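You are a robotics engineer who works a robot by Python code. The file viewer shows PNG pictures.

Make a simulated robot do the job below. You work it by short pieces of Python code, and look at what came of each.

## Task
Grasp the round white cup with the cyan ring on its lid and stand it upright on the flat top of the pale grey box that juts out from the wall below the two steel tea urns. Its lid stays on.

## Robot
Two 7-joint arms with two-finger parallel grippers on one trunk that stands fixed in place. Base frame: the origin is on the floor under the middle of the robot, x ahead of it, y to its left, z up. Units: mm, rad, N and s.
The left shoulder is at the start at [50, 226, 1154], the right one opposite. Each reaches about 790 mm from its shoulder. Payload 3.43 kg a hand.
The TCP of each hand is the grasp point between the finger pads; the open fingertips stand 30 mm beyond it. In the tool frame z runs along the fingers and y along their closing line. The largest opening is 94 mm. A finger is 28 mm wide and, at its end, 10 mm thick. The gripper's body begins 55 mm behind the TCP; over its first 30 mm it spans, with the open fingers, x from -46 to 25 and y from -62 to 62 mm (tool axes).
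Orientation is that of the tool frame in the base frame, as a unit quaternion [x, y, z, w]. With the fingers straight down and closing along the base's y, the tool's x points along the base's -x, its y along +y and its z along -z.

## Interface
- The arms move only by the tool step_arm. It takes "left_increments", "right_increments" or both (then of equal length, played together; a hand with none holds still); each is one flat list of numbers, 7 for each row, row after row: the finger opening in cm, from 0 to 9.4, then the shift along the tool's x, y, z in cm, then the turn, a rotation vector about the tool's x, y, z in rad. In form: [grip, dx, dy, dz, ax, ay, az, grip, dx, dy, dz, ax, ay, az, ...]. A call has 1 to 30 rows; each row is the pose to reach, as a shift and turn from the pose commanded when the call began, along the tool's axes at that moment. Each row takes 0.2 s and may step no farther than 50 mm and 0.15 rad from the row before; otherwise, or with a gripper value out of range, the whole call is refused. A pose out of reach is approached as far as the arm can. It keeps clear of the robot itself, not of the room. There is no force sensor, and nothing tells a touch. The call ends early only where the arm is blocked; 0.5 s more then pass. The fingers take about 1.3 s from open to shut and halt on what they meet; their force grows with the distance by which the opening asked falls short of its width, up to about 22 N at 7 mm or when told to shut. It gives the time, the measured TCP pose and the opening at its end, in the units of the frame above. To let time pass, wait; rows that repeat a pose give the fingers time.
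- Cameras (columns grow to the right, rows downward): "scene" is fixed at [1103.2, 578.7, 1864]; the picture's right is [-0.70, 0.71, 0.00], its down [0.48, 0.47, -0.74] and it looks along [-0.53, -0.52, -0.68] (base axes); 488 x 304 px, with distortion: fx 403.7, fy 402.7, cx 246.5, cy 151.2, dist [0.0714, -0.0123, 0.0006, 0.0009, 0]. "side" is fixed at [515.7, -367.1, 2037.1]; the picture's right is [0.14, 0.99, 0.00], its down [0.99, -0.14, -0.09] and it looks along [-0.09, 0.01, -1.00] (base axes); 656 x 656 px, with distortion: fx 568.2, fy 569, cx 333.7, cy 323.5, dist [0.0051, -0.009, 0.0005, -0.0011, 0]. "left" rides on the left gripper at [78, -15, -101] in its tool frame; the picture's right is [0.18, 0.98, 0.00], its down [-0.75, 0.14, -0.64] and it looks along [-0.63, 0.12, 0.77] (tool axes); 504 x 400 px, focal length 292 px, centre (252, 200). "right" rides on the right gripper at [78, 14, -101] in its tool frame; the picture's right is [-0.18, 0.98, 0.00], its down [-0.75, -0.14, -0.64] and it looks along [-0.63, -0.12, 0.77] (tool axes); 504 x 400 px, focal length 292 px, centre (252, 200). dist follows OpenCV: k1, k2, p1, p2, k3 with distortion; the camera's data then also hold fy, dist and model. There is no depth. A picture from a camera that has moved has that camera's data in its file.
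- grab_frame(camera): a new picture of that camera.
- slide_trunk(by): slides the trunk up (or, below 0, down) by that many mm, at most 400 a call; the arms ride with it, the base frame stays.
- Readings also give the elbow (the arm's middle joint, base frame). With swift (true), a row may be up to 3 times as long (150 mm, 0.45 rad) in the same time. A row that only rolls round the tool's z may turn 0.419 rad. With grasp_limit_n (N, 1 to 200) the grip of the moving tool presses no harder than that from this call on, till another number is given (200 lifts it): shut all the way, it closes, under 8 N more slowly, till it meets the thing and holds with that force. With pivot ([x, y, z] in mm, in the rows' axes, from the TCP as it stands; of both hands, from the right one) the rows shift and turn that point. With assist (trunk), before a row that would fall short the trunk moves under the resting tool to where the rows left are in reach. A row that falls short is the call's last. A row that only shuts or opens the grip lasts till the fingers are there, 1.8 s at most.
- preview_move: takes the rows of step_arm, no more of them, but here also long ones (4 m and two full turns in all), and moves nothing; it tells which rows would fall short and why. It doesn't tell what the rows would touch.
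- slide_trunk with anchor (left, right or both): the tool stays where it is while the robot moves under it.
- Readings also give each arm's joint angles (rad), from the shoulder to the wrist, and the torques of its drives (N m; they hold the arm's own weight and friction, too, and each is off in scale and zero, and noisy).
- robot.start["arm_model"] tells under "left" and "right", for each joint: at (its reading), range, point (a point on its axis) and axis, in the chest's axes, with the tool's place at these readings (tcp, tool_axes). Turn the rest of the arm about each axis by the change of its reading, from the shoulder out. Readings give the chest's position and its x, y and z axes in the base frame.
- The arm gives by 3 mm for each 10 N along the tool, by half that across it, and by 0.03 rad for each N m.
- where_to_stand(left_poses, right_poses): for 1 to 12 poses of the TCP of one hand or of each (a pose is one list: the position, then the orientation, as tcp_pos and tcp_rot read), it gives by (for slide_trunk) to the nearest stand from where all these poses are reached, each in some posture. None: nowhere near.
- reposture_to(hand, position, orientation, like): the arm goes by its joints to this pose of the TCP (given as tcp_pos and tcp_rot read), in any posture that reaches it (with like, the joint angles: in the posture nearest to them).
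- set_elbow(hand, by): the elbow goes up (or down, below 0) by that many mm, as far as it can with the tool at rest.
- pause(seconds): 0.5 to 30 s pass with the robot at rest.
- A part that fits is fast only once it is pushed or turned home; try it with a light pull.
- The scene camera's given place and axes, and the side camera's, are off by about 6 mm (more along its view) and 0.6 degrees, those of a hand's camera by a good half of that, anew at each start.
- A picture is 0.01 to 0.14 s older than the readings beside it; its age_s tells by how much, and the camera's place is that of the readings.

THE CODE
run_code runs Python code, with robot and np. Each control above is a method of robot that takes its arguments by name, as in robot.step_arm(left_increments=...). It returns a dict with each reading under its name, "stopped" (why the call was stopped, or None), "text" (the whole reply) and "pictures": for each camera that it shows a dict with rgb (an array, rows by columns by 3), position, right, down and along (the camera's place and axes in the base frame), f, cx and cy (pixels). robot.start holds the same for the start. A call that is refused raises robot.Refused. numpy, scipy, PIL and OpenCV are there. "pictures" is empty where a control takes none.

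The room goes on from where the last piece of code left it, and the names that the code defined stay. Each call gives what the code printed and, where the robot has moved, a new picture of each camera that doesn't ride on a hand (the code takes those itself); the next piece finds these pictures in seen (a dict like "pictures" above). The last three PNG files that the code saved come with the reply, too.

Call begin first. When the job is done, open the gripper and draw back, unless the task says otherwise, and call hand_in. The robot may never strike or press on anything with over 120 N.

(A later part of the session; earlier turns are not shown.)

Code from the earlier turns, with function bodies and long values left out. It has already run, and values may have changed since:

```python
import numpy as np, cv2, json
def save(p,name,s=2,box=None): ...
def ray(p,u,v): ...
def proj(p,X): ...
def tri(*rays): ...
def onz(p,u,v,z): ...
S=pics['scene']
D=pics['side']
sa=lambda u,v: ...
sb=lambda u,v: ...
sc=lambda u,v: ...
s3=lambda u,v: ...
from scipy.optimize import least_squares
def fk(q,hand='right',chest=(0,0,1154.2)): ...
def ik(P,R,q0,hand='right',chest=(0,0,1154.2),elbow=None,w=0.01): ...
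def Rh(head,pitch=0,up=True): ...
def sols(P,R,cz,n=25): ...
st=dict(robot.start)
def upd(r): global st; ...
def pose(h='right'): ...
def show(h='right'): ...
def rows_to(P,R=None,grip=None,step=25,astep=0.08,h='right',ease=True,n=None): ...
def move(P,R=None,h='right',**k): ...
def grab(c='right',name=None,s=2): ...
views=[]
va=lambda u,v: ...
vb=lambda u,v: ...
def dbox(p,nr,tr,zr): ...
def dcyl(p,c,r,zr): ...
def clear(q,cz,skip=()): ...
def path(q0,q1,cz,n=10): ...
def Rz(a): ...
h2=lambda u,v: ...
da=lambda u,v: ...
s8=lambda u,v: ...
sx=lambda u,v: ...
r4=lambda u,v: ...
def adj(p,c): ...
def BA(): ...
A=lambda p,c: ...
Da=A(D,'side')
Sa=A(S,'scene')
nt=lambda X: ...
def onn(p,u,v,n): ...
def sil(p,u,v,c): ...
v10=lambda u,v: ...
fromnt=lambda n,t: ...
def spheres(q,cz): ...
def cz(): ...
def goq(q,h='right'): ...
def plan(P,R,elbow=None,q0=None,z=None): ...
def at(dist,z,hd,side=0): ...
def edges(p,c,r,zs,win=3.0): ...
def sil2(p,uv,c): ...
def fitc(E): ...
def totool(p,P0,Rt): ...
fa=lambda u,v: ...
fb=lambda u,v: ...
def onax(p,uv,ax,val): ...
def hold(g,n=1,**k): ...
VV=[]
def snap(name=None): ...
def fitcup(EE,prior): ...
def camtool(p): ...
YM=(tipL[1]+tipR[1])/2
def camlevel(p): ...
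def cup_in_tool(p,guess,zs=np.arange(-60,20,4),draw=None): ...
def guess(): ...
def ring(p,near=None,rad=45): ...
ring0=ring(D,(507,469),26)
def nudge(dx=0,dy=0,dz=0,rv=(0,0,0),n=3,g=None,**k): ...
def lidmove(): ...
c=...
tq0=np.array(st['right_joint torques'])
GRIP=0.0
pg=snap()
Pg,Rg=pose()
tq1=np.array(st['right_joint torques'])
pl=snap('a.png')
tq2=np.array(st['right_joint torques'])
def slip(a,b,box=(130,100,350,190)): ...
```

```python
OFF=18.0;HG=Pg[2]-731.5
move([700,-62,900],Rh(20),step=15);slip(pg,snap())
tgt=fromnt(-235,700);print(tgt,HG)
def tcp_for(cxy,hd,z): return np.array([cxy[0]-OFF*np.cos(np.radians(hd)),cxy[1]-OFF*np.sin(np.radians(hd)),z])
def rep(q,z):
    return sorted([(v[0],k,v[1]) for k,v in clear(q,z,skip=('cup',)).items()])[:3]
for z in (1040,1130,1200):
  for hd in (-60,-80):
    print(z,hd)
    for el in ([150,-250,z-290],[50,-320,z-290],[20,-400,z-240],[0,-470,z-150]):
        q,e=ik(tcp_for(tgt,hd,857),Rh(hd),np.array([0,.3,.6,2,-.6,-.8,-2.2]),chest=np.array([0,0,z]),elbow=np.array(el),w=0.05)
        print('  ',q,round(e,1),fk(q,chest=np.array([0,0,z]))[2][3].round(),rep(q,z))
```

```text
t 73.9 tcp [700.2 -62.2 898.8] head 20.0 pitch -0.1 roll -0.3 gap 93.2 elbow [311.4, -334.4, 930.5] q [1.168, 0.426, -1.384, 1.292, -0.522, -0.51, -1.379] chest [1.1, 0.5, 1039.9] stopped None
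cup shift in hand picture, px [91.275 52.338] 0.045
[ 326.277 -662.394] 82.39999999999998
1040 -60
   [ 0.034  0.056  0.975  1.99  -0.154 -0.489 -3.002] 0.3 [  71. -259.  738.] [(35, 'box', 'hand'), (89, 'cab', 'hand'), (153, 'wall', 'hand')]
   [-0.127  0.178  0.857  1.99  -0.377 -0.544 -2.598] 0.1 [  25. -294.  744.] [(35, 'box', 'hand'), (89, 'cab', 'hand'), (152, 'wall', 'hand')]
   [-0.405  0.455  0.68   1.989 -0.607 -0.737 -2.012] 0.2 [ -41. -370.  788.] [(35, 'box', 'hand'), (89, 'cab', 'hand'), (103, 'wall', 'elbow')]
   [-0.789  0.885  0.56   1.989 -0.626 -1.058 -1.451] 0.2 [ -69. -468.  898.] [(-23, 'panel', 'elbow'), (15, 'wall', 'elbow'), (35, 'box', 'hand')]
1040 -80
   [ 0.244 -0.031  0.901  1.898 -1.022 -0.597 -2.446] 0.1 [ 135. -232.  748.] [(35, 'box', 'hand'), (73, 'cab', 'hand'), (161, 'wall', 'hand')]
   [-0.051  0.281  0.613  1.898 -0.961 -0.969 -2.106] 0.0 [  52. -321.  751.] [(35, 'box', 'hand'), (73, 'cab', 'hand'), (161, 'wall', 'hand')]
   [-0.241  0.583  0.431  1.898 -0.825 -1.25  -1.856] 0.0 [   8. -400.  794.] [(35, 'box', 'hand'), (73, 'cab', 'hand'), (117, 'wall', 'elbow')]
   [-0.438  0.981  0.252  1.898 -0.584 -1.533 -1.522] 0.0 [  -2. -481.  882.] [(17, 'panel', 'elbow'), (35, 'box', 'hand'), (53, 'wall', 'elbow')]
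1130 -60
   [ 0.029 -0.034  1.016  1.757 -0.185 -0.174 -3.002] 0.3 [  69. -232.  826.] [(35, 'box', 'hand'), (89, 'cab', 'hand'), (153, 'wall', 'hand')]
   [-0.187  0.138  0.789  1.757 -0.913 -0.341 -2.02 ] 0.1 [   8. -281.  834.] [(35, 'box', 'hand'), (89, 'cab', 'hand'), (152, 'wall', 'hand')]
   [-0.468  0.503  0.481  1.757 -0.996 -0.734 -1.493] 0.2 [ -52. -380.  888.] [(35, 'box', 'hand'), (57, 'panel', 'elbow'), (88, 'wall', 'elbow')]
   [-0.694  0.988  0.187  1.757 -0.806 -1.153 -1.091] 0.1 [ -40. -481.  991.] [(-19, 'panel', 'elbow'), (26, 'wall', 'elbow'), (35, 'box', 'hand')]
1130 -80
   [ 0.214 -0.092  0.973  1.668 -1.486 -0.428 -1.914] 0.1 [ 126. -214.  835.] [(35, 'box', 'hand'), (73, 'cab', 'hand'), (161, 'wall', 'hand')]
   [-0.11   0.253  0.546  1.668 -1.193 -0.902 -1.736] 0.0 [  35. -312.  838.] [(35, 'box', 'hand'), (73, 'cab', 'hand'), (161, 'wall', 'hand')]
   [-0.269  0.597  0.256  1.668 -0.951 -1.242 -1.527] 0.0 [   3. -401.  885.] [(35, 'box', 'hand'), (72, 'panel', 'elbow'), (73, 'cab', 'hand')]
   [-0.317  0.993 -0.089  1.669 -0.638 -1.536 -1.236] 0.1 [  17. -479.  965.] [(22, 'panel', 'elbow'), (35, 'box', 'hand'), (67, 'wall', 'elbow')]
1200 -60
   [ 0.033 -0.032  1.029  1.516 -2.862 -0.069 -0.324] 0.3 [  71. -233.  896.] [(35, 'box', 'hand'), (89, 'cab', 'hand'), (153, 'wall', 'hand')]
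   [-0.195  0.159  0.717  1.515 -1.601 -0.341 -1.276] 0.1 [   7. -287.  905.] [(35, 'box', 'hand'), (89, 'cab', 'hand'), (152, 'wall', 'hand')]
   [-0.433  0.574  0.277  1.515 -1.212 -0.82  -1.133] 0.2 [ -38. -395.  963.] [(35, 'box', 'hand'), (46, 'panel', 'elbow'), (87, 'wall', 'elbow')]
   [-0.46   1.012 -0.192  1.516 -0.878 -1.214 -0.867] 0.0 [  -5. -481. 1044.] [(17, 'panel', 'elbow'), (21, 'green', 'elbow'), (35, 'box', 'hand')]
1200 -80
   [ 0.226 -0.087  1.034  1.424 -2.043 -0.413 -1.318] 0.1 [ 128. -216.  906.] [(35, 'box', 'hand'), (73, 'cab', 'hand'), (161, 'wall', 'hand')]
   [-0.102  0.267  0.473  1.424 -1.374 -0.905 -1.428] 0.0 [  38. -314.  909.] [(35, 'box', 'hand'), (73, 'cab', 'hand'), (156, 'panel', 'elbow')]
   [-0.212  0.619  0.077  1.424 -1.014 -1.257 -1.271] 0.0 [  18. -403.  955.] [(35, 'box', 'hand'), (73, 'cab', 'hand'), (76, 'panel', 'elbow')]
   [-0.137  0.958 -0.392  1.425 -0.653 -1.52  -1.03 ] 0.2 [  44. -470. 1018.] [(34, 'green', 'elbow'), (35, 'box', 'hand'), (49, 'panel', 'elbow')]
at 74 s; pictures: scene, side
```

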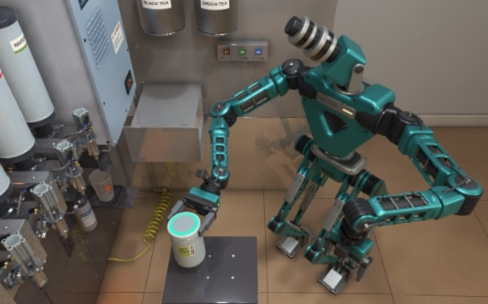

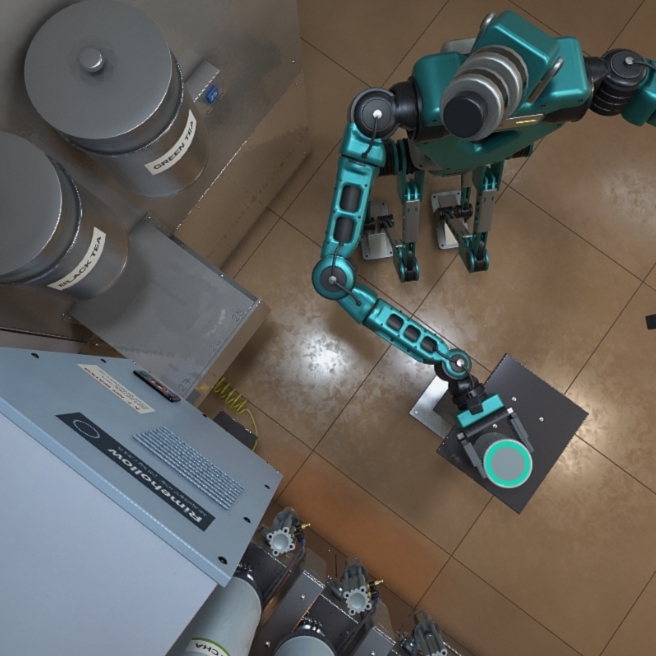

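```python
save(VV[-1],'a.png',2)
Sx=grab('scene');Dx=grab('side')
save(Sx,'b.png',8,(145,160,275,290));save(Dx,'c.png',6,(420,350,590,520))
print(tri(ray(Da,*ring(Dx,(507,463),28)),ray(Sa,*ring(Sx,(183,224),17))), tri(ray(Da,*ring(D,(507,469),28)),ray(Sa,*ring(S,(181,236),17))))
print(st['right_joint torques'],GRIP)
```

```text
(array([725.6, -54. , 909.7]), [0.2, 0.2]) (array([742.9, -47.5, 878.5]), [0.4, 0.4])
[20.99, -0.3, 10.64, 2.43, -1.33, -0.38, -0.03] 0.0
at 74 s; pictures: a.png, b.png, c.png
```

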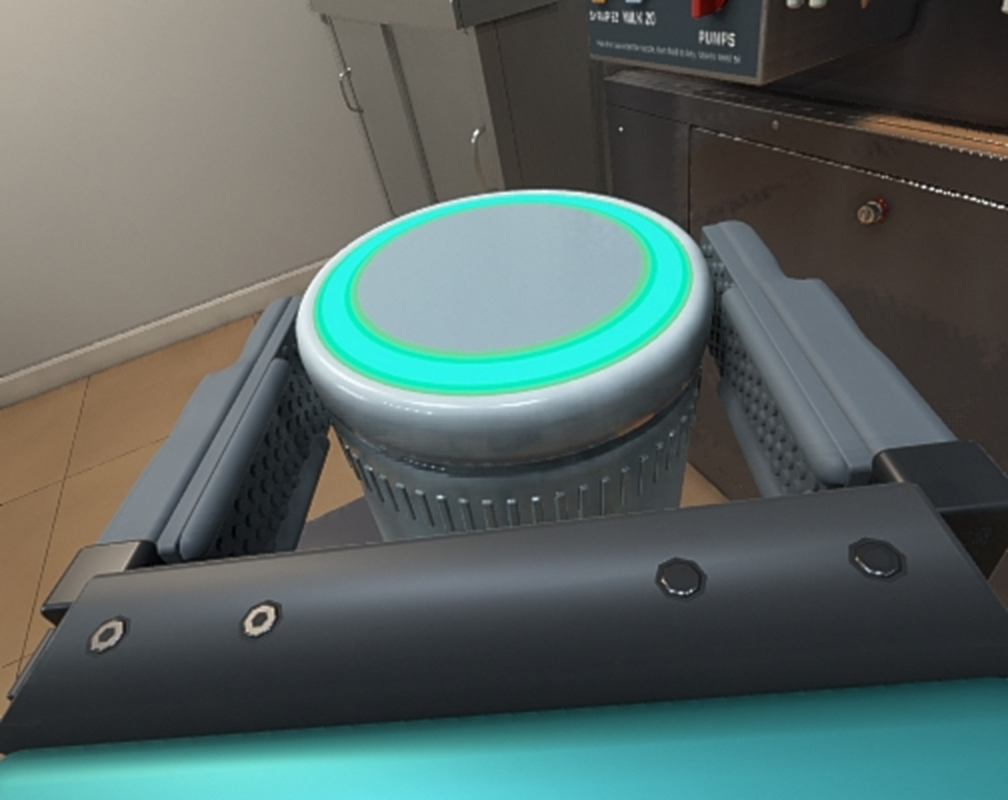

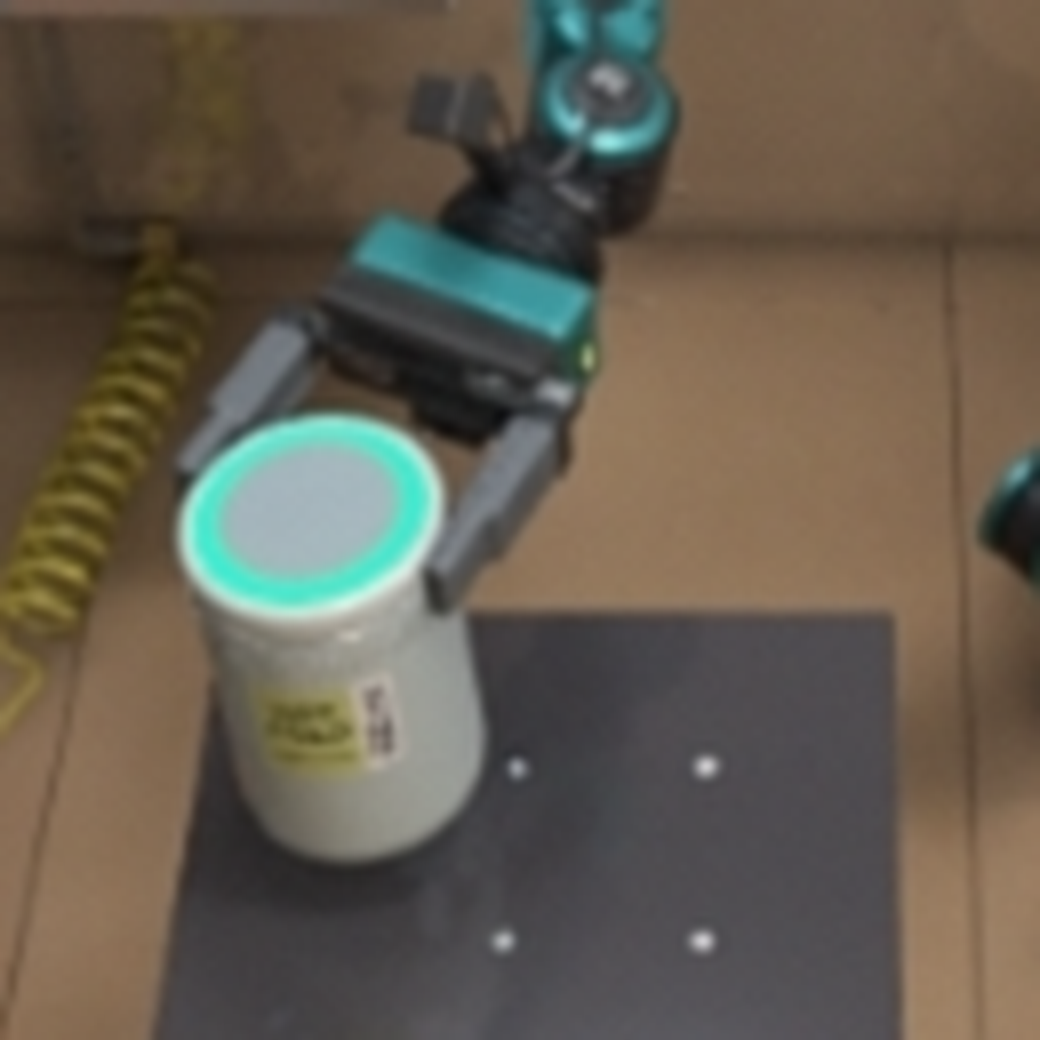

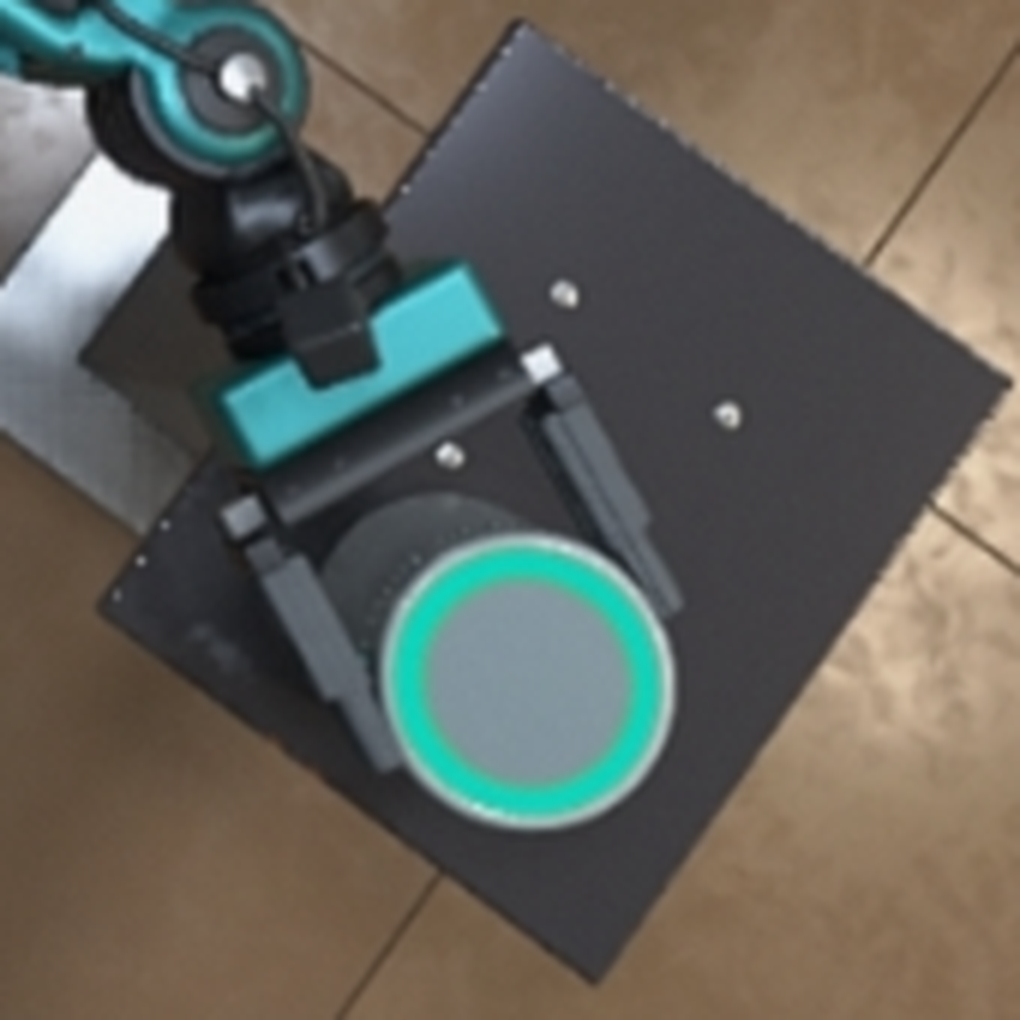

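```python
print(np.array(rows_to([700,-62,880],Rh(20),step=15)).reshape(-1,7))
print(rows_to.__globals__ is globals(),rows_to.__globals__['GRIP'],nudge.__globals__['GRIP'])
ph=VV[-1]
def slip(a,b,box=(130,100,350,190)):
    x0,y0,x1,y1=box
    A_=cv2.cvtColor(a['rgb'],cv2.COLOR_RGB2GRAY).astype(np.float32)[y0:y1,x0:x1];B_=cv2.cvtColor(b['rgb'],cv2.COLOR_RGB2GRAY).astype(np.float32)[y0:y1,x0:x1]
    try:
        cc,Wm=cv2.findTransformECC(A_,B_,np.eye(2,3,dtype=np.float32),cv2.MOTION_TRANSLATION,(3,100,1e-6),None,3)
    except cv2.error: print('no match');return 99
    print('cup shift in hand picture, px',Wm[:,2],round(cc,3));return float(np.linalg.norm(Wm[:,2])) if cc>.8 else 99
r=nudge(dx=-24,n=8,g=0.0);print(r['text'])
slip(ph,snap('a.png'),(180,130,330,260))
```

```text
[[ 0.    -0.94  -0.008 -0.008 -0.    -0.001 -0.003]
 [ 0.    -1.88  -0.016 -0.016 -0.001 -0.002 -0.005]]
True 0.0 0.0
t 75.8 tcp [700.5 -63.1 875.5] head 19.8 pitch -0.3 roll -0.4 gap 93.2 elbow [307.7, -326.0, 918.2] q [1.108, 0.405, -1.353, 1.248, -0.632, -0.485, -1.319] chest [1.2, 0.5, 1039.9] stopped None
time_s: 75.8
left_tcp_pos: [493.4, 339.7, 915.4]
left_tcp_rot: [0.0, 1.0, 0.0, 0.0]
left_finger_gap: 94.4
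left_joint angles: [1.747, 0.991, -1.606, 1.513, 1.662, -1.688, 0.529]
left_joint torques: [12.28, -2.94, 5.88, -1.83, -0.04, 0.08, -0.01]
left_elbow: [233.1, 467.8, 1073.7]
right_tcp_pos: [700.5, -63.1, 875.5]
right_tcp_rot: [0.695, 0.119, 0.698, -0.124]
right_finger_gap: 93.2
right_joint angles: [1.108, 0.405, -1.353, 1.248, -0.632, -0.485, -1.319]
right_joint torques: [20.93, -0.49, 10.12, 3.03, -1.1, -0.52, -0.06]
right_elbow: [307.7, -326.0, 918.2]
right joints allow a turn about the tool's z of: [4.712, -2.618]
trunk travel left (down, up): [-68.0, 199.0]
chest position: [1.2, 0.5, 1039.9]
chest axes: [[1.0, 0.0, -0.0005], [0.0, 1.0, 0.0], [0.0005, 0.0, 1.0]]
cup shift in hand picture, px [ 0.001 -0.006] 1.0
at 76 s; pictures: scene, side, a.png
```

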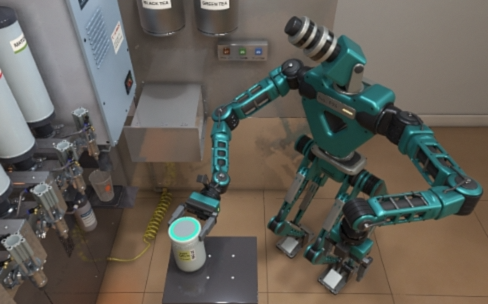

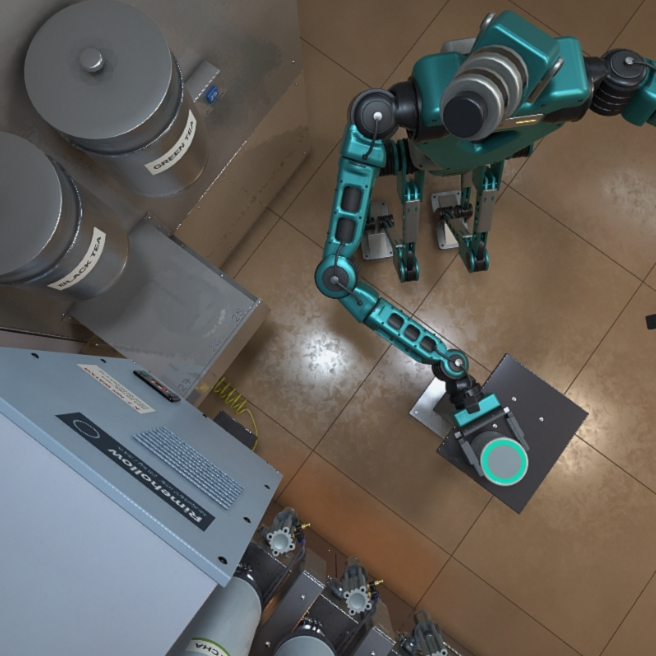

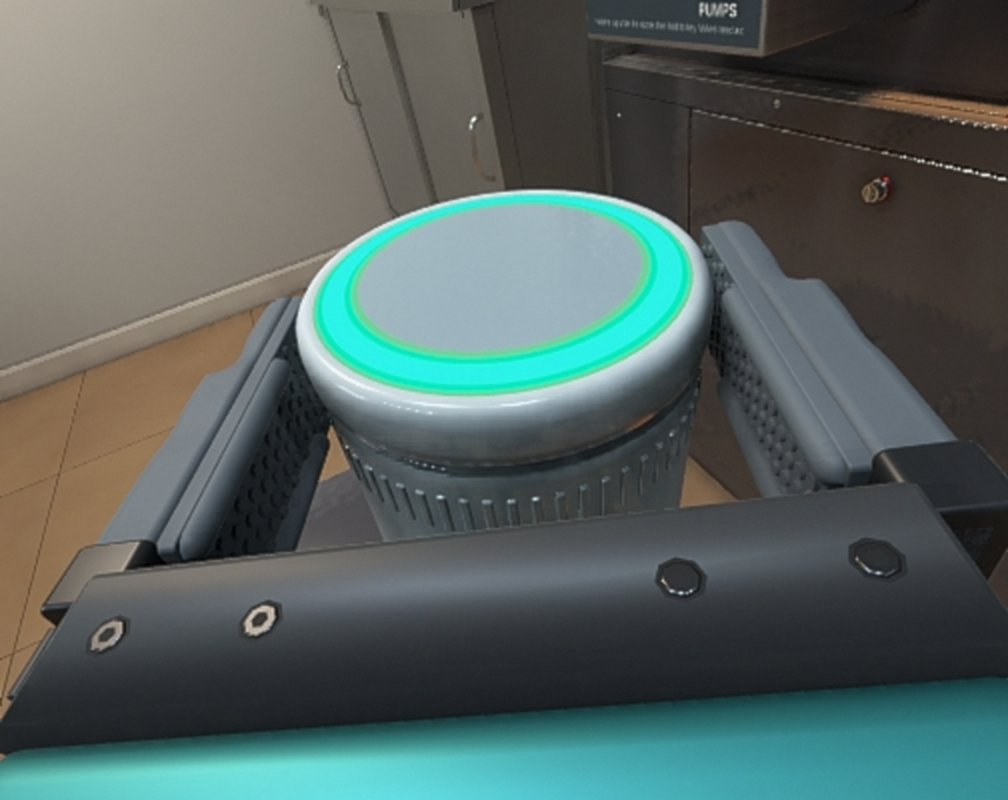

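```python
def jz(q):
    p,R,pts=fk(q,chest=np.array(st['chest position']));X=p+R[:,2]*20
    J=[]
    for i in range(7):
        dq=np.zeros(7);dq[i]=1e-4;p2,R2,_=fk(q+dq,chest=np.array(st['chest position']));J.append((p2+R2[:,2]*20-X)[2]/1e-4/1000)
    return np.array(J)
def tq(n=4):
    T=[st['right_joint torques']]
    for i in range(n-1):
        upd(robot.pause(seconds=0.5));T.append(st['right_joint torques'])
    return np.mean(T,0)
J=jz(np.array(st['right_joint angles']));print('J',J)
T0=tq();print(T0)
for i in range(6):
    nudge(dx=-2,n=2,g=0.0);T=tq(3);dT=T-T0
    print('   dT',dT,'dF %.2f'%(dT@J/(J@J)));s_=slip(ph,snap(),(180,130,330,260))
    if s_>0.6: break
```

```text
J [ 0.669 -0.076  0.403  0.179 -0.095 -0.051 -0.   ]
[21.295 -0.095 10.035  3.1   -1.12  -0.565 -0.06 ]
t 78.2 tcp [699.5 -63.1 873.4] head 19.9 pitch -0.1 roll -0.4 gap 93.2 elbow [308.7, -328.3, 914.6] q [1.101, 0.405, -1.351, 1.25, -0.639, -0.487, -1.316] chest [1.1, 0.5, 1039.9] stopped None
   dT [ 0.185 -0.182 -0.038  0.05  -0.    -0.042 -0.007] dF 0.20
cup shift in hand picture, px [ 0.012 -0.002] 1.0
t 79.8 tcp [698.8 -62.7 872.3] head 19.8 pitch -0.1 roll -0.2 gap 93.2 elbow [307.9, -328.2, 913.4] q [1.098, 0.403, -1.349, 1.243, -0.648, -0.483, -1.311] chest [1.1, 0.5, 1039.9] stopped None
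   dT [-0.142 -0.142 -0.052  0.02  -0.02   0.008  0.027] dF -0.15
cup shift in hand picture, px [ 0.012 -0.025] 1.0
t 81.5 tcp [698.6 -62.2 872.1] head 19.8 pitch -0.3 roll -0.0 gap 93.2 elbow [308.0, -323.8, 913.7] q [1.096, 0.4, -1.347, 1.239, -0.656, -0.483, -1.309] chest [0.7, 0.5, 1040.0] stopped None
   dT [-4.402  0.145 -2.728 -1.14   0.827  0.272  0.11 ] dF -6.60
cup shift in hand picture, px [ 0.009 -0.084] 0.999
t 83.0 tcp [698.6 -62.2 872. ] head 19.8 pitch -0.4 roll -0.0 gap 93.2 elbow [308.0, -326.0, 909.2] q [1.094, 0.4, -1.346, 1.237, -0.661, -0.482, -1.306] chest [0.4, 0.6, 1040.0] stopped None
   dT [-6.078  0.205 -3.502 -1.44   1.073  0.305  0.13 ] dF -8.90
cup shift in hand picture, px [-0.051 -0.212] 0.997
t 84.6 tcp [698.9 -62.6 871.1] head 19.9 pitch -0.6 roll 0.1 gap 93.2 elbow [304.9, -326.3, 912.2] q [1.091, 0.396, -1.342, 1.234, -0.672, -0.48, -1.302] chest [-0.1, 0.3, 1038.3] stopped None
   dT [-8.335  0.272 -4.912 -1.88   1.517  0.522  0.21 ] dF -12.26
cup shift in hand picture, px [-0.24  -0.678] 0.997
at 86 s; pictures: scene, side
```

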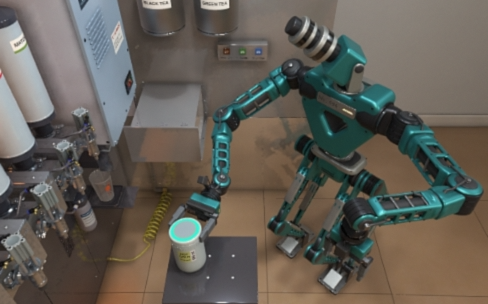

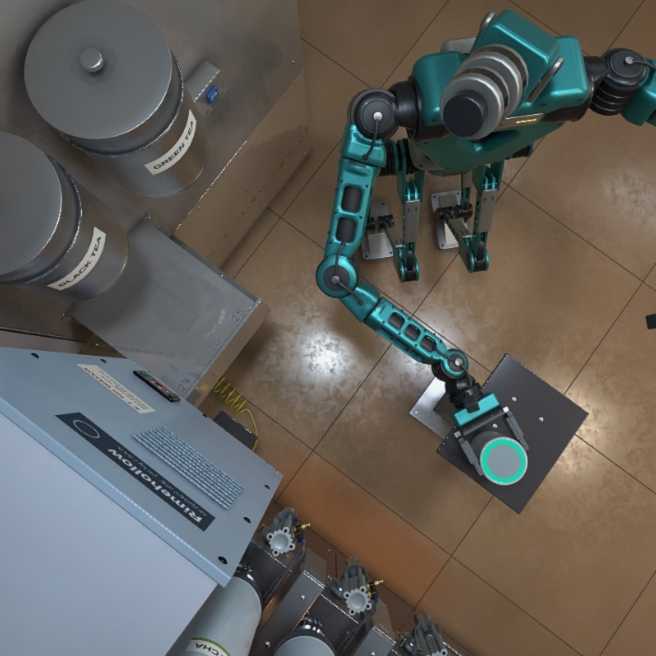

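```python
def ringpts(p,near=None,rad=400):
    im=p['rgb'].astype(float)
    m=((im[...,1]-im[...,0]>70)&(im[...,1]>150)).astype(np.uint8)
    if near is not None:
        yy,xx=np.mgrid[:m.shape[0],:m.shape[1]];m=m*((xx-near[0])**2+(yy-near[1])**2<rad**2).astype(np.uint8)
    cs,_=cv2.findContours(cv2.resize(m*255,None,fx=4,fy=4,interpolation=cv2.INTER_LINEAR).__gt__(127).astype(np.uint8),cv2.RETR_EXTERNAL,cv2.CHAIN_APPROX_NONE)
    cmax=max(cs,key=cv2.contourArea)[:,0][::6]
    return (cmax+.5)/4-.5
def fitring(obs,x0,rad=None):
    RS=[[ray(p,*uv) for uv in pts] for p,pts in obs]
    def f(x):
        n=np.array([x[3],x[4],1.]);n/=np.linalg.norm(n);r=[]
        for rs,(p,pts) in zip(RS,obs):
            o=rs[0][0];d=np.array([a[1] for a in rs]);s=((x[:3]-o)@n)/(d@n)
            r.append((np.linalg.norm(o+d*s[:,None]-x[:3],axis=1)-(x[5] if rad is None else rad))*p['f']/s)
        return np.concatenate(r+[[1e-3*(x[5]-43)]])
    s=least_squares(f,[*x0,0,0,43],loss='soft_l1',f_scale=.4);return s.x
ob=[(A(v,'right'),ringpts(v,(260,60),150)) for v in (VV[4],VV[6],VV[7])]+[(A(views[3],'right'),ringpts(views[3],(258,150),70))]
x=fitring(ob,[741,-48,882]);print('orig',x);RR=x[5]
p=snap('a.png');Dx=grab('side')
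x=fitring([(A(p,'right'),ringpts(p,(252,145),120)),(A(Dx,'side'),ringpts(Dx,(504,461),28))],[725,-54,885],RR);print('now',x,np.degrees(x[3:5]))
save(grab('scene'),'b.png',8,(145,180,275,304))
```

```text
orig [741.219 -46.658 881.823  -0.034  -0.006  40.202]
now [715.612 -58.52  887.847  -0.014  -0.082  43.   ] [-0.824 -4.717]
at 86 s; pictures: a.png, b.png
```

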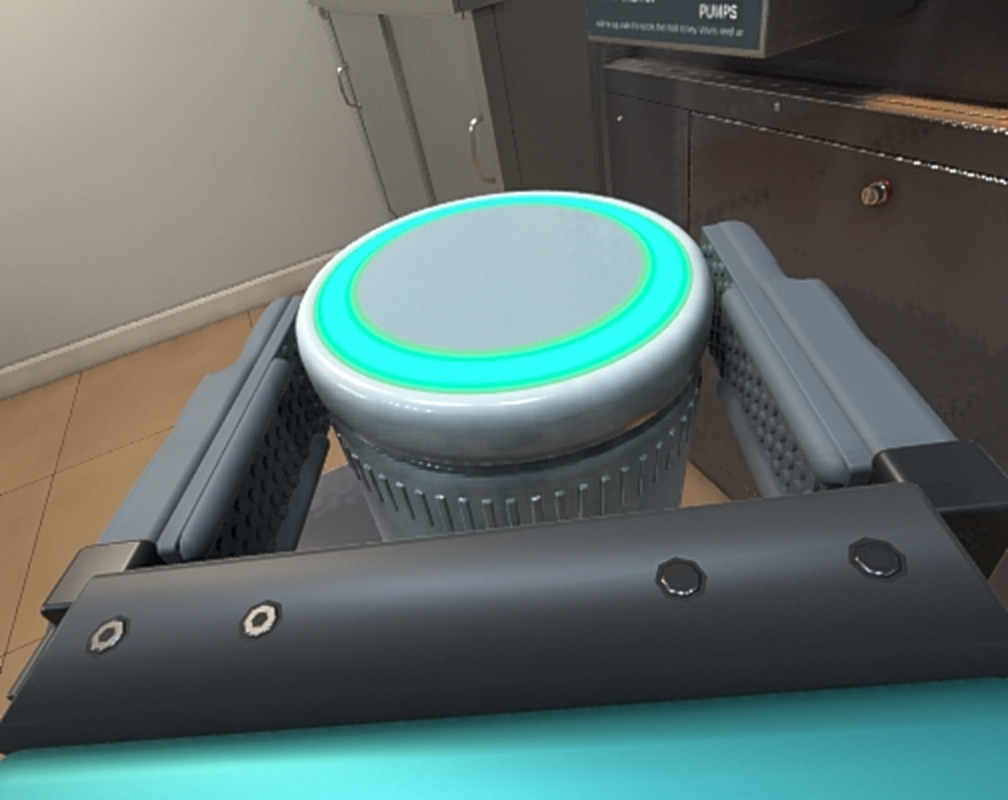

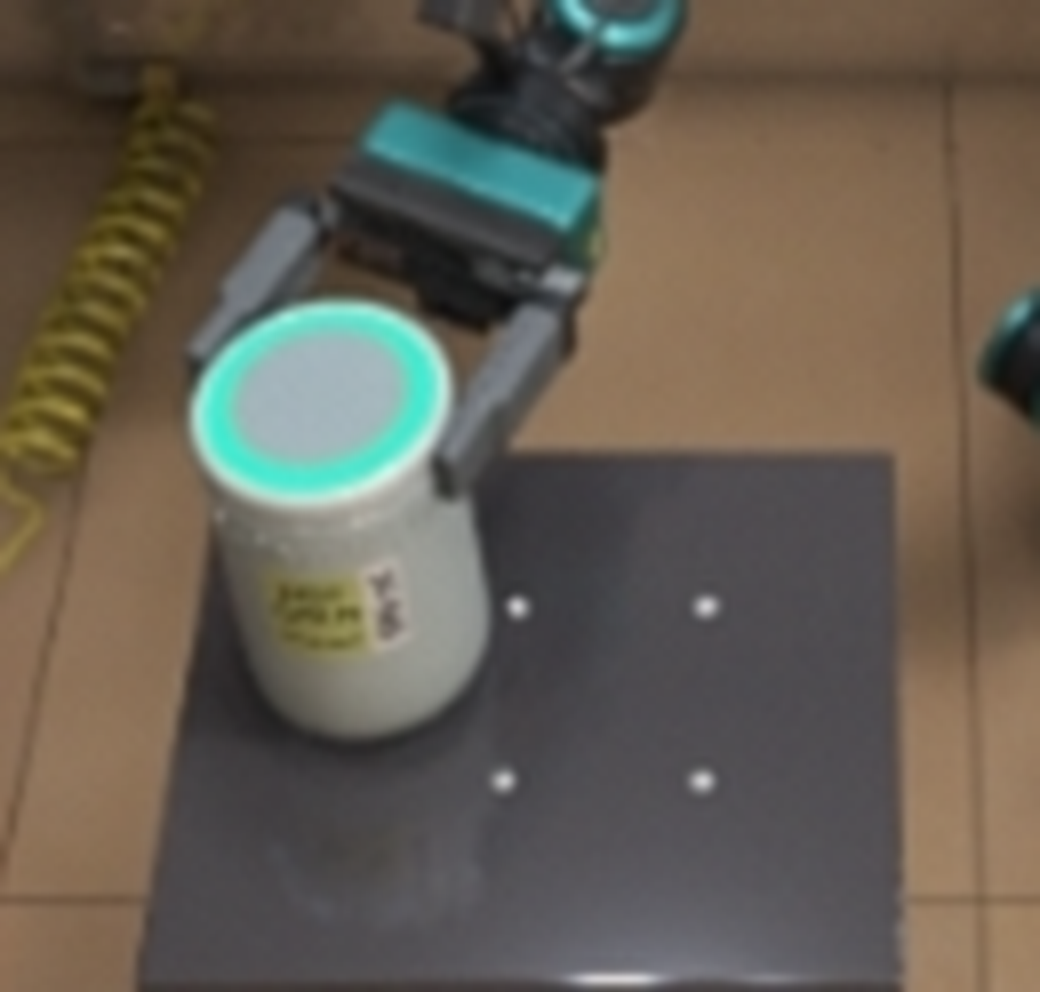

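```python
nudge(dx=2,n=2,g=0.0);T=tq(3);print('dF %.2f'%((T-T0)@J/(J@J)))
GRIP=9.4
hold(9.4,3);T=tq(3);print('dF %.2f'%((T-T0)@J/(J@J)))
p=snap('a.png');Dx=grab('side')
x=fitring([(A(p,'right'),ringpts(p,(252,145),120)),(A(Dx,'side'),ringpts(Dx,(504,461),28))],[725,-54,885],RR);print('now',x,np.degrees(x[3:5]))
save(grab('scene'),'b.png',8,(145,180,275,304))
```

```text
t 86.1 tcp [699.1 -62.5 871.1] head 19.7 pitch -0.7 roll 0.1 gap 93.2 elbow [306.0, -323.2, 910.7] q [1.091, 0.394, -1.34, 1.232, -0.675, -0.48, -1.302] chest [-0.0, 0.3, 1038.2] stopped None
dF -10.41
t 88.1 tcp [699.6 -62.2 868.4] head 19.9 pitch 0.1 roll -0.2 gap 93.8 elbow [309.8, -329.2, 911.2] q [1.091, 0.398, -1.347, 1.236, -0.658, -0.48, -1.307] chest [0.5, -0.5, 1038.7] stopped None
dF -1.96
now [719.015 -57.261 886.747   0.018  -0.033  43.   ] [ 1.029 -1.883]
at 89 s; pictures: scene, side, a.png, b.png
```

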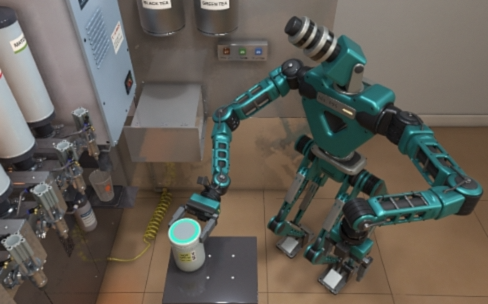

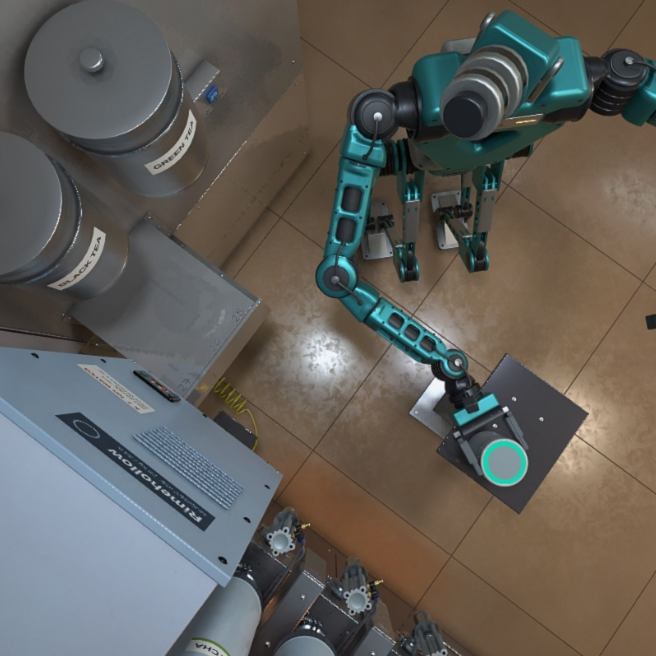

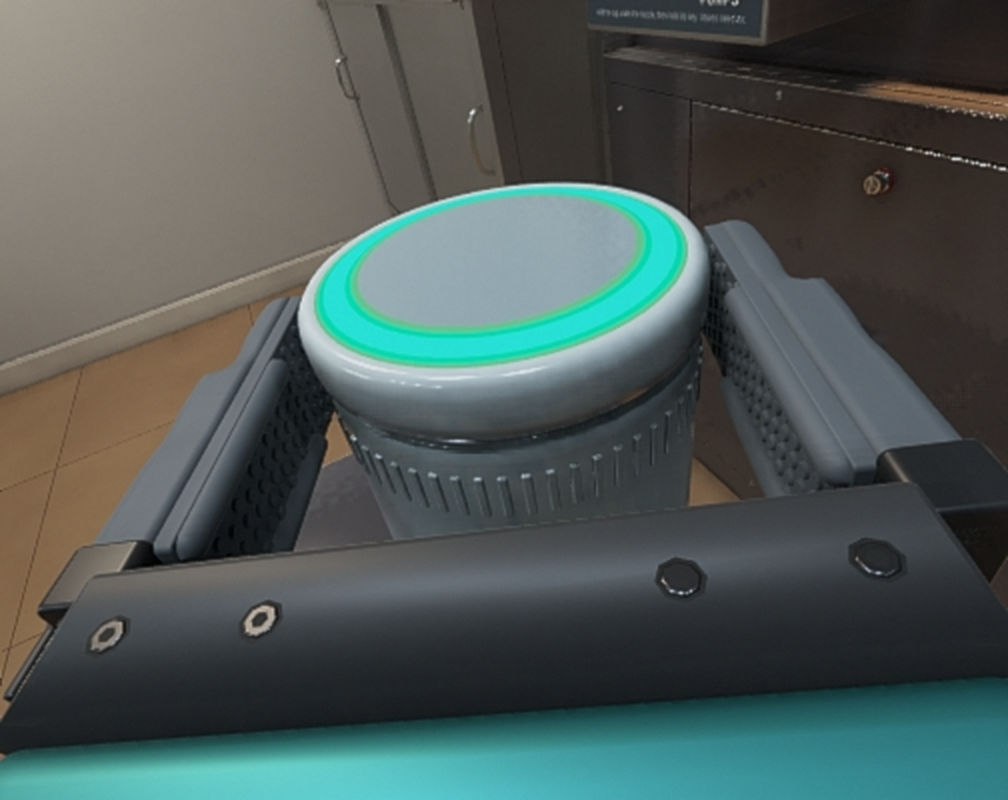

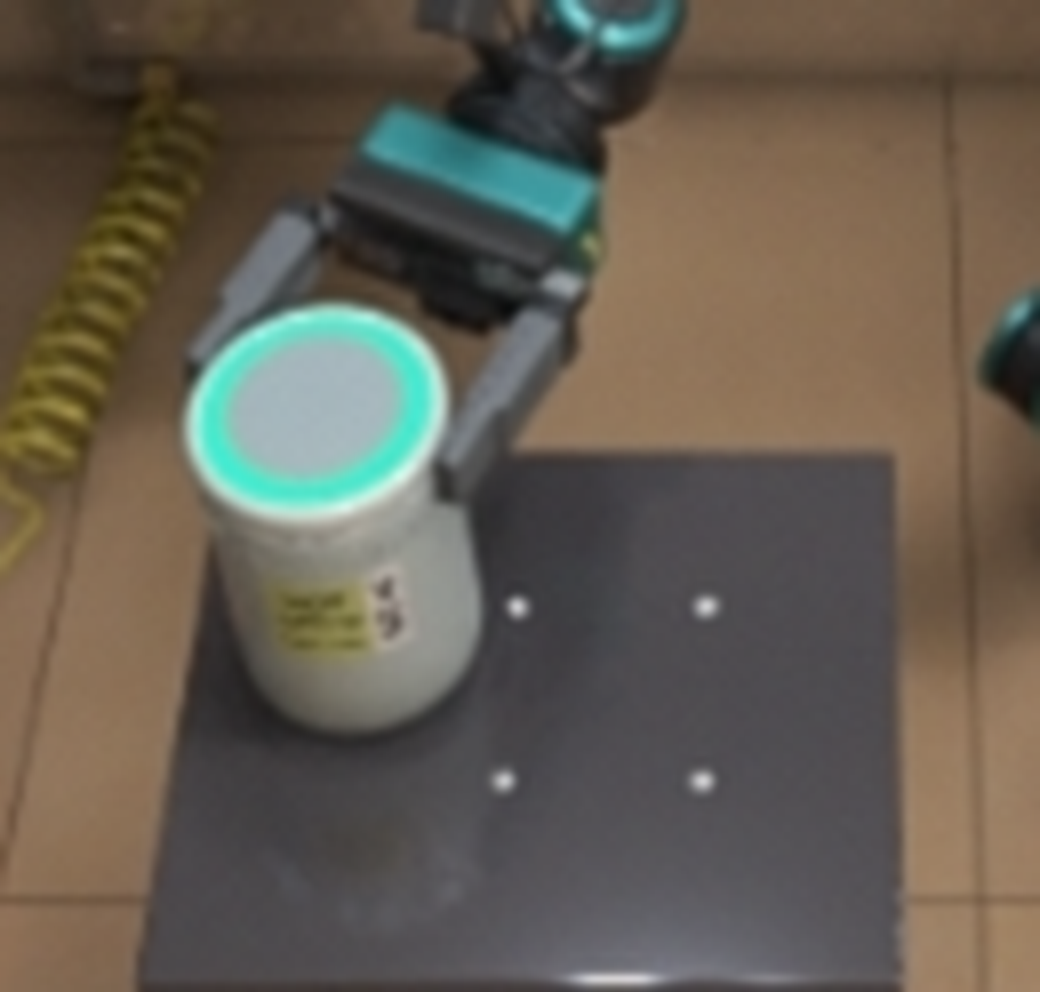

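```python
ring0=ring(Dx,(504,462),28)
T1=tq(3)
for d in (8,10,12):
    nudge(dx=-d,n=4);T=tq(2);print('  dF %.2f'%((T-T1)@J/(J@J)));m=lidmove()
    if np.linalg.norm(m)>4: break
p=snap('a.png')
```

```text
t 91.2 tcp [699.8 -61.3 862. ] head 19.6 pitch -0.2 roll -0.1 gap 93.8 elbow [307.9, -323.9, 906.1] q [1.072, 0.389, -1.335, 1.218, -0.7, -0.473, -1.283] chest [0.3, -0.6, 1038.8] stopped None
  dF -3.47
lid moved [-1.06 -0.3 ]
t 93.0 tcp [699.  -62.1 849.4] head 19.8 pitch -0.1 roll -0.1 gap 93.8 elbow [303.2, -319.5, 899.6] q [1.045, 0.379, -1.319, 1.196, -0.756, -0.461, -1.25] chest [0.4, -0.5, 1038.7] stopped None
  dF -1.73
lid moved [-1.07 -0.24]
t 94.5 tcp [699.  -62.5 837.6] head 19.9 pitch -0.1 roll -0.1 gap 93.8 elbow [301.2, -316.7, 890.9] q [1.018, 0.361, -1.3, 1.162, -0.827, -0.447, -1.204] chest [0.4, -0.5, 1038.7] stopped None
  dF -1.92
lid moved [-1.07 -0.21]
at 95 s; pictures: scene, side, a.png
```

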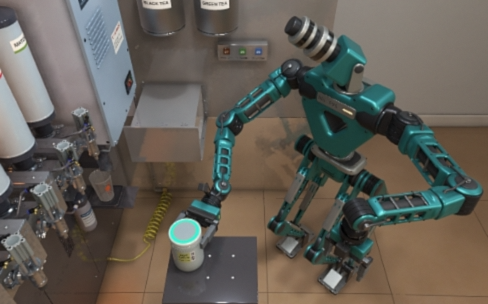

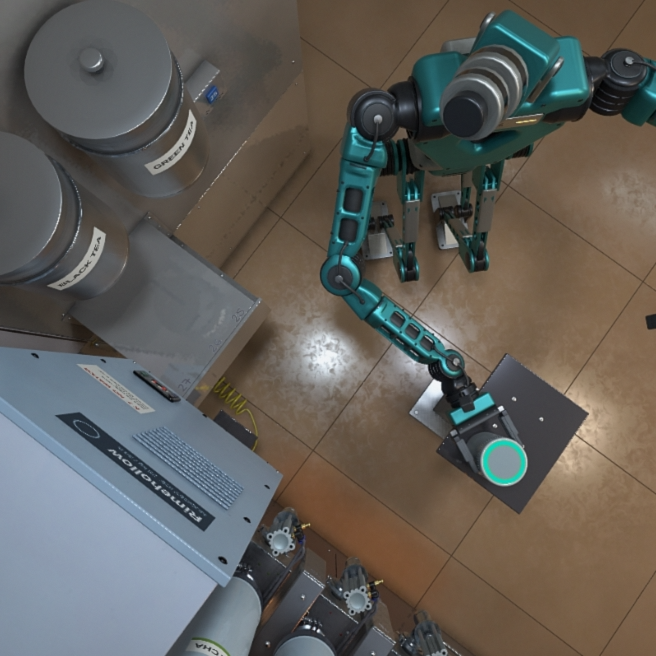

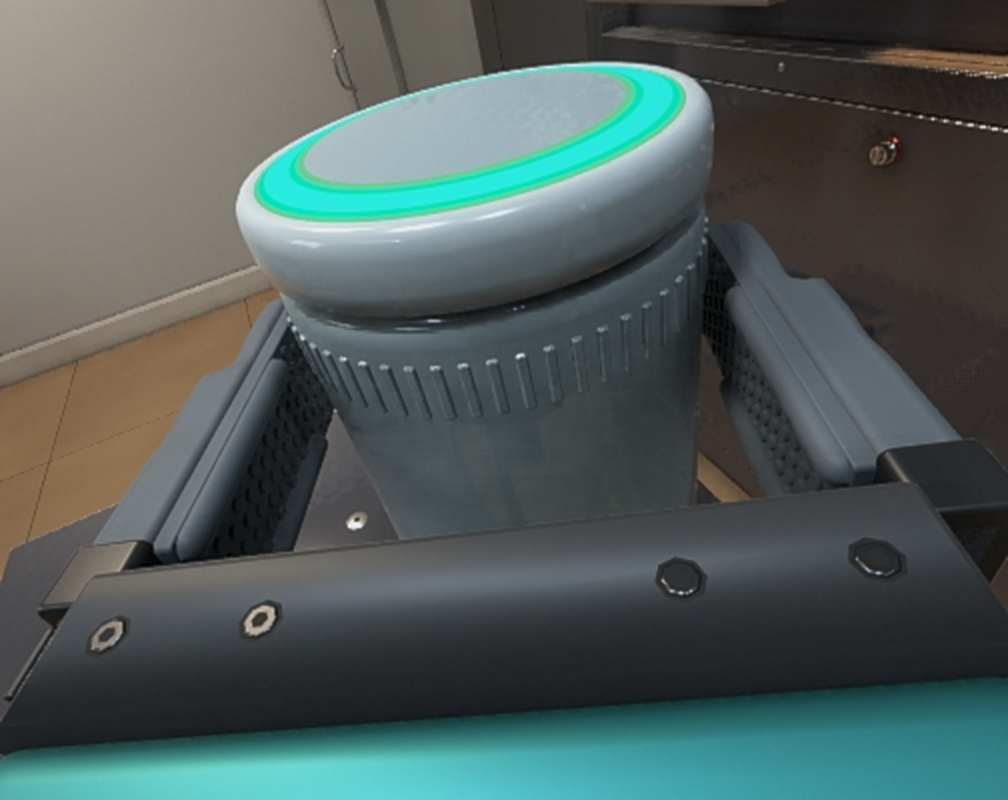

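```python
nudge(dx=-23.5,n=6);lidmove()
p=snap();c=cup_in_tool(p,[29,-0.7]);c=cup_in_tool(p,c)
print([(i,v['tcp'][0].round(1).tolist(),v['gap']) for i,v in enumerate(VV)][14:24])
save(np.hstack([VV[16]['rgb'][0:290,60:420],p['rgb'][0:290,60:420]]),'a.png',2.5)
```

```text
t 96.5 tcp [698.3 -62.1 814.1] head 20.0 pitch -0.1 roll -0.1 gap 93.8 elbow [297.1, -305.1, 879.6] q [0.969, 0.33, -1.271, 1.1, -0.97, -0.428, -1.107] chest [0.5, -0.5, 1038.7] stopped None
lid moved [-1.06 -0.23]
cup axis: 29.23 beyond TCP, 0.13 left of the fingers midline; inliers [18, 13]
cup axis: 29.24 beyond TCP, 0.13 left of the fingers midline; inliers [18, 13]
[(14, [707.8, -59.0, 813.3], 93.8), (15, [709.7, -57.6, 814.9], 93.8), (16, [713.3, -56.8, 814.7], 93.8), (17, [715.1, -56.4, 813.9], 93.8), (18, [718.7, -55.5, 813.6], 93.8), (19, [721.7, -52.8, 813.6], 93.8), (20, [723.8, -52.8, 813.6], 93.8), (21, [723.9, -53.3, 813.9], 90.0), (22, [725.0, -53.5, 826.3], 90.0), (23, [700.2, -62.2, 898.8], 93.2)]
at 97 s; pictures: scene, side, a.png
```

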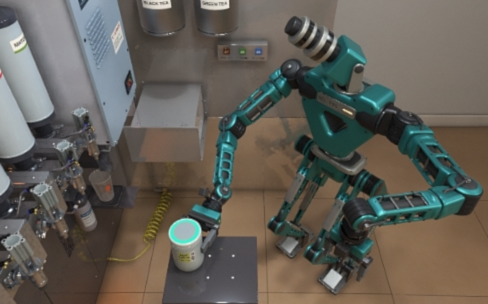

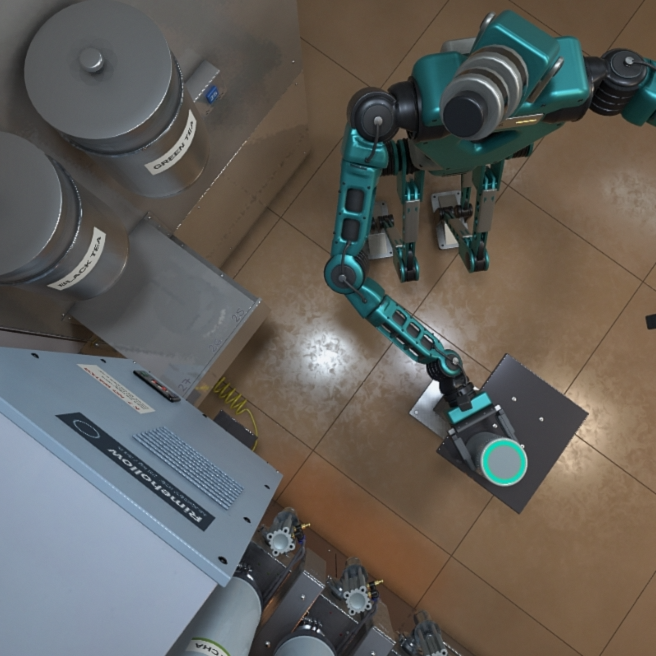

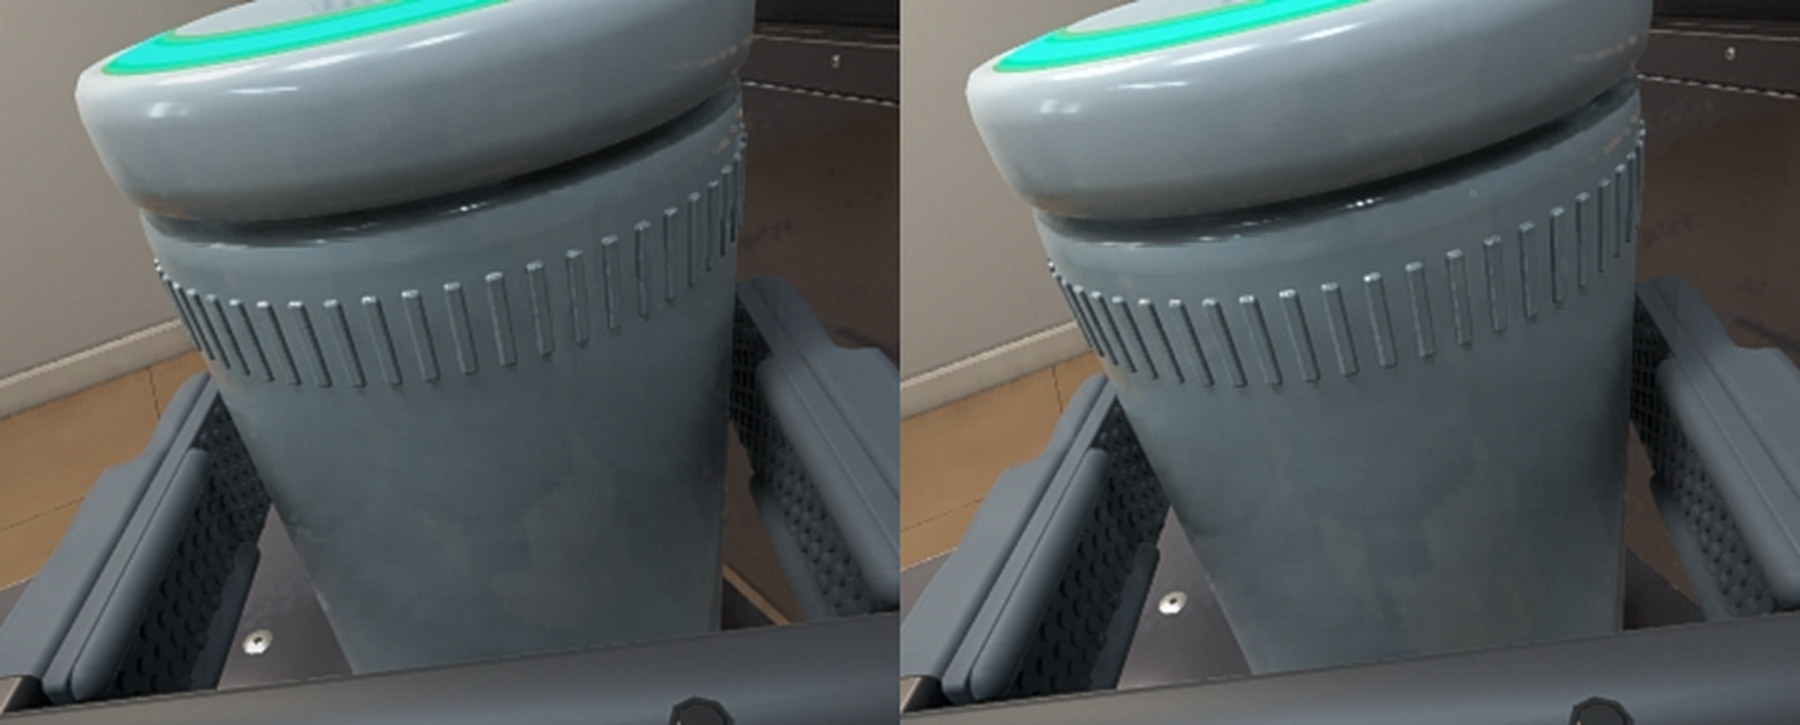

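```python
ring0=ring(grab('side'),(504,462),28)
for i in range(4):
    lat=float(np.clip(c[1]+YM,-.5,.5))
    nudge(dy=-lat*0.5,dz=4,n=2);c=cup_in_tool(snap(),c+[-4,-lat*.5],draw='a.png');d=lidmove()
    if np.linalg.norm(d)>0.8: break
```

```text
t 97.1 tcp [703.4 -61.2 813.5] head 19.9 pitch -0.1 roll -0.1 gap 93.8 elbow [297.7, -300.9, 877.8] q [0.972, 0.316, -1.267, 1.072, -0.99, -0.417, -1.087] chest [0.4, -0.5, 1038.7] stopped None
cup axis: 24.98 beyond TCP, 0.76 left of the fingers midline; inliers [17, 17]
lid moved [-0.01  0.  ]
t 98.0 tcp [706.5 -57.1 815.1] head 20.0 pitch -0.1 roll -0.1 gap 93.8 elbow [297.2, -296.7, 880.5] q [0.979, 0.298, -1.262, 1.044, -1.007, -0.405, -1.073] chest [0.4, -0.5, 1038.7] stopped None
cup axis: 20.46 beyond TCP, -0.52 left of the fingers midline; inliers [16, 16]
lid moved [-0.01 -0.02]
t 98.6 tcp [710.9 -57.4 815.2] head 19.8 pitch -0.1 roll -0.2 gap 93.8 elbow [299.6, -294.0, 876.5] q [0.983, 0.286, -1.258, 1.021, -1.026, -0.396, -1.056] chest [0.4, -0.5, 1038.7] stopped None
cup axis: 17.14 beyond TCP, 0.13 left of the fingers midline; inliers [15, 16]
lid moved [-0.02  0.02]
t 99.3 tcp [714.2 -56.1 813.9] head 20.0 pitch -0.1 roll -0.2 gap 93.8 elbow [304.1, -287.7, 883.6] q [1.0, 0.269, -1.283, 0.977, -1.059, -0.394, -0.997] chest [0.1, 1.0, 1039.9] stopped None
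cup axis: 11.73 beyond TCP, 0.15 left of the fingers midline; inliers [13, 16]
lid moved [-0.01 -0.01]
at 99 s; pictures: scene, side, a.png
```

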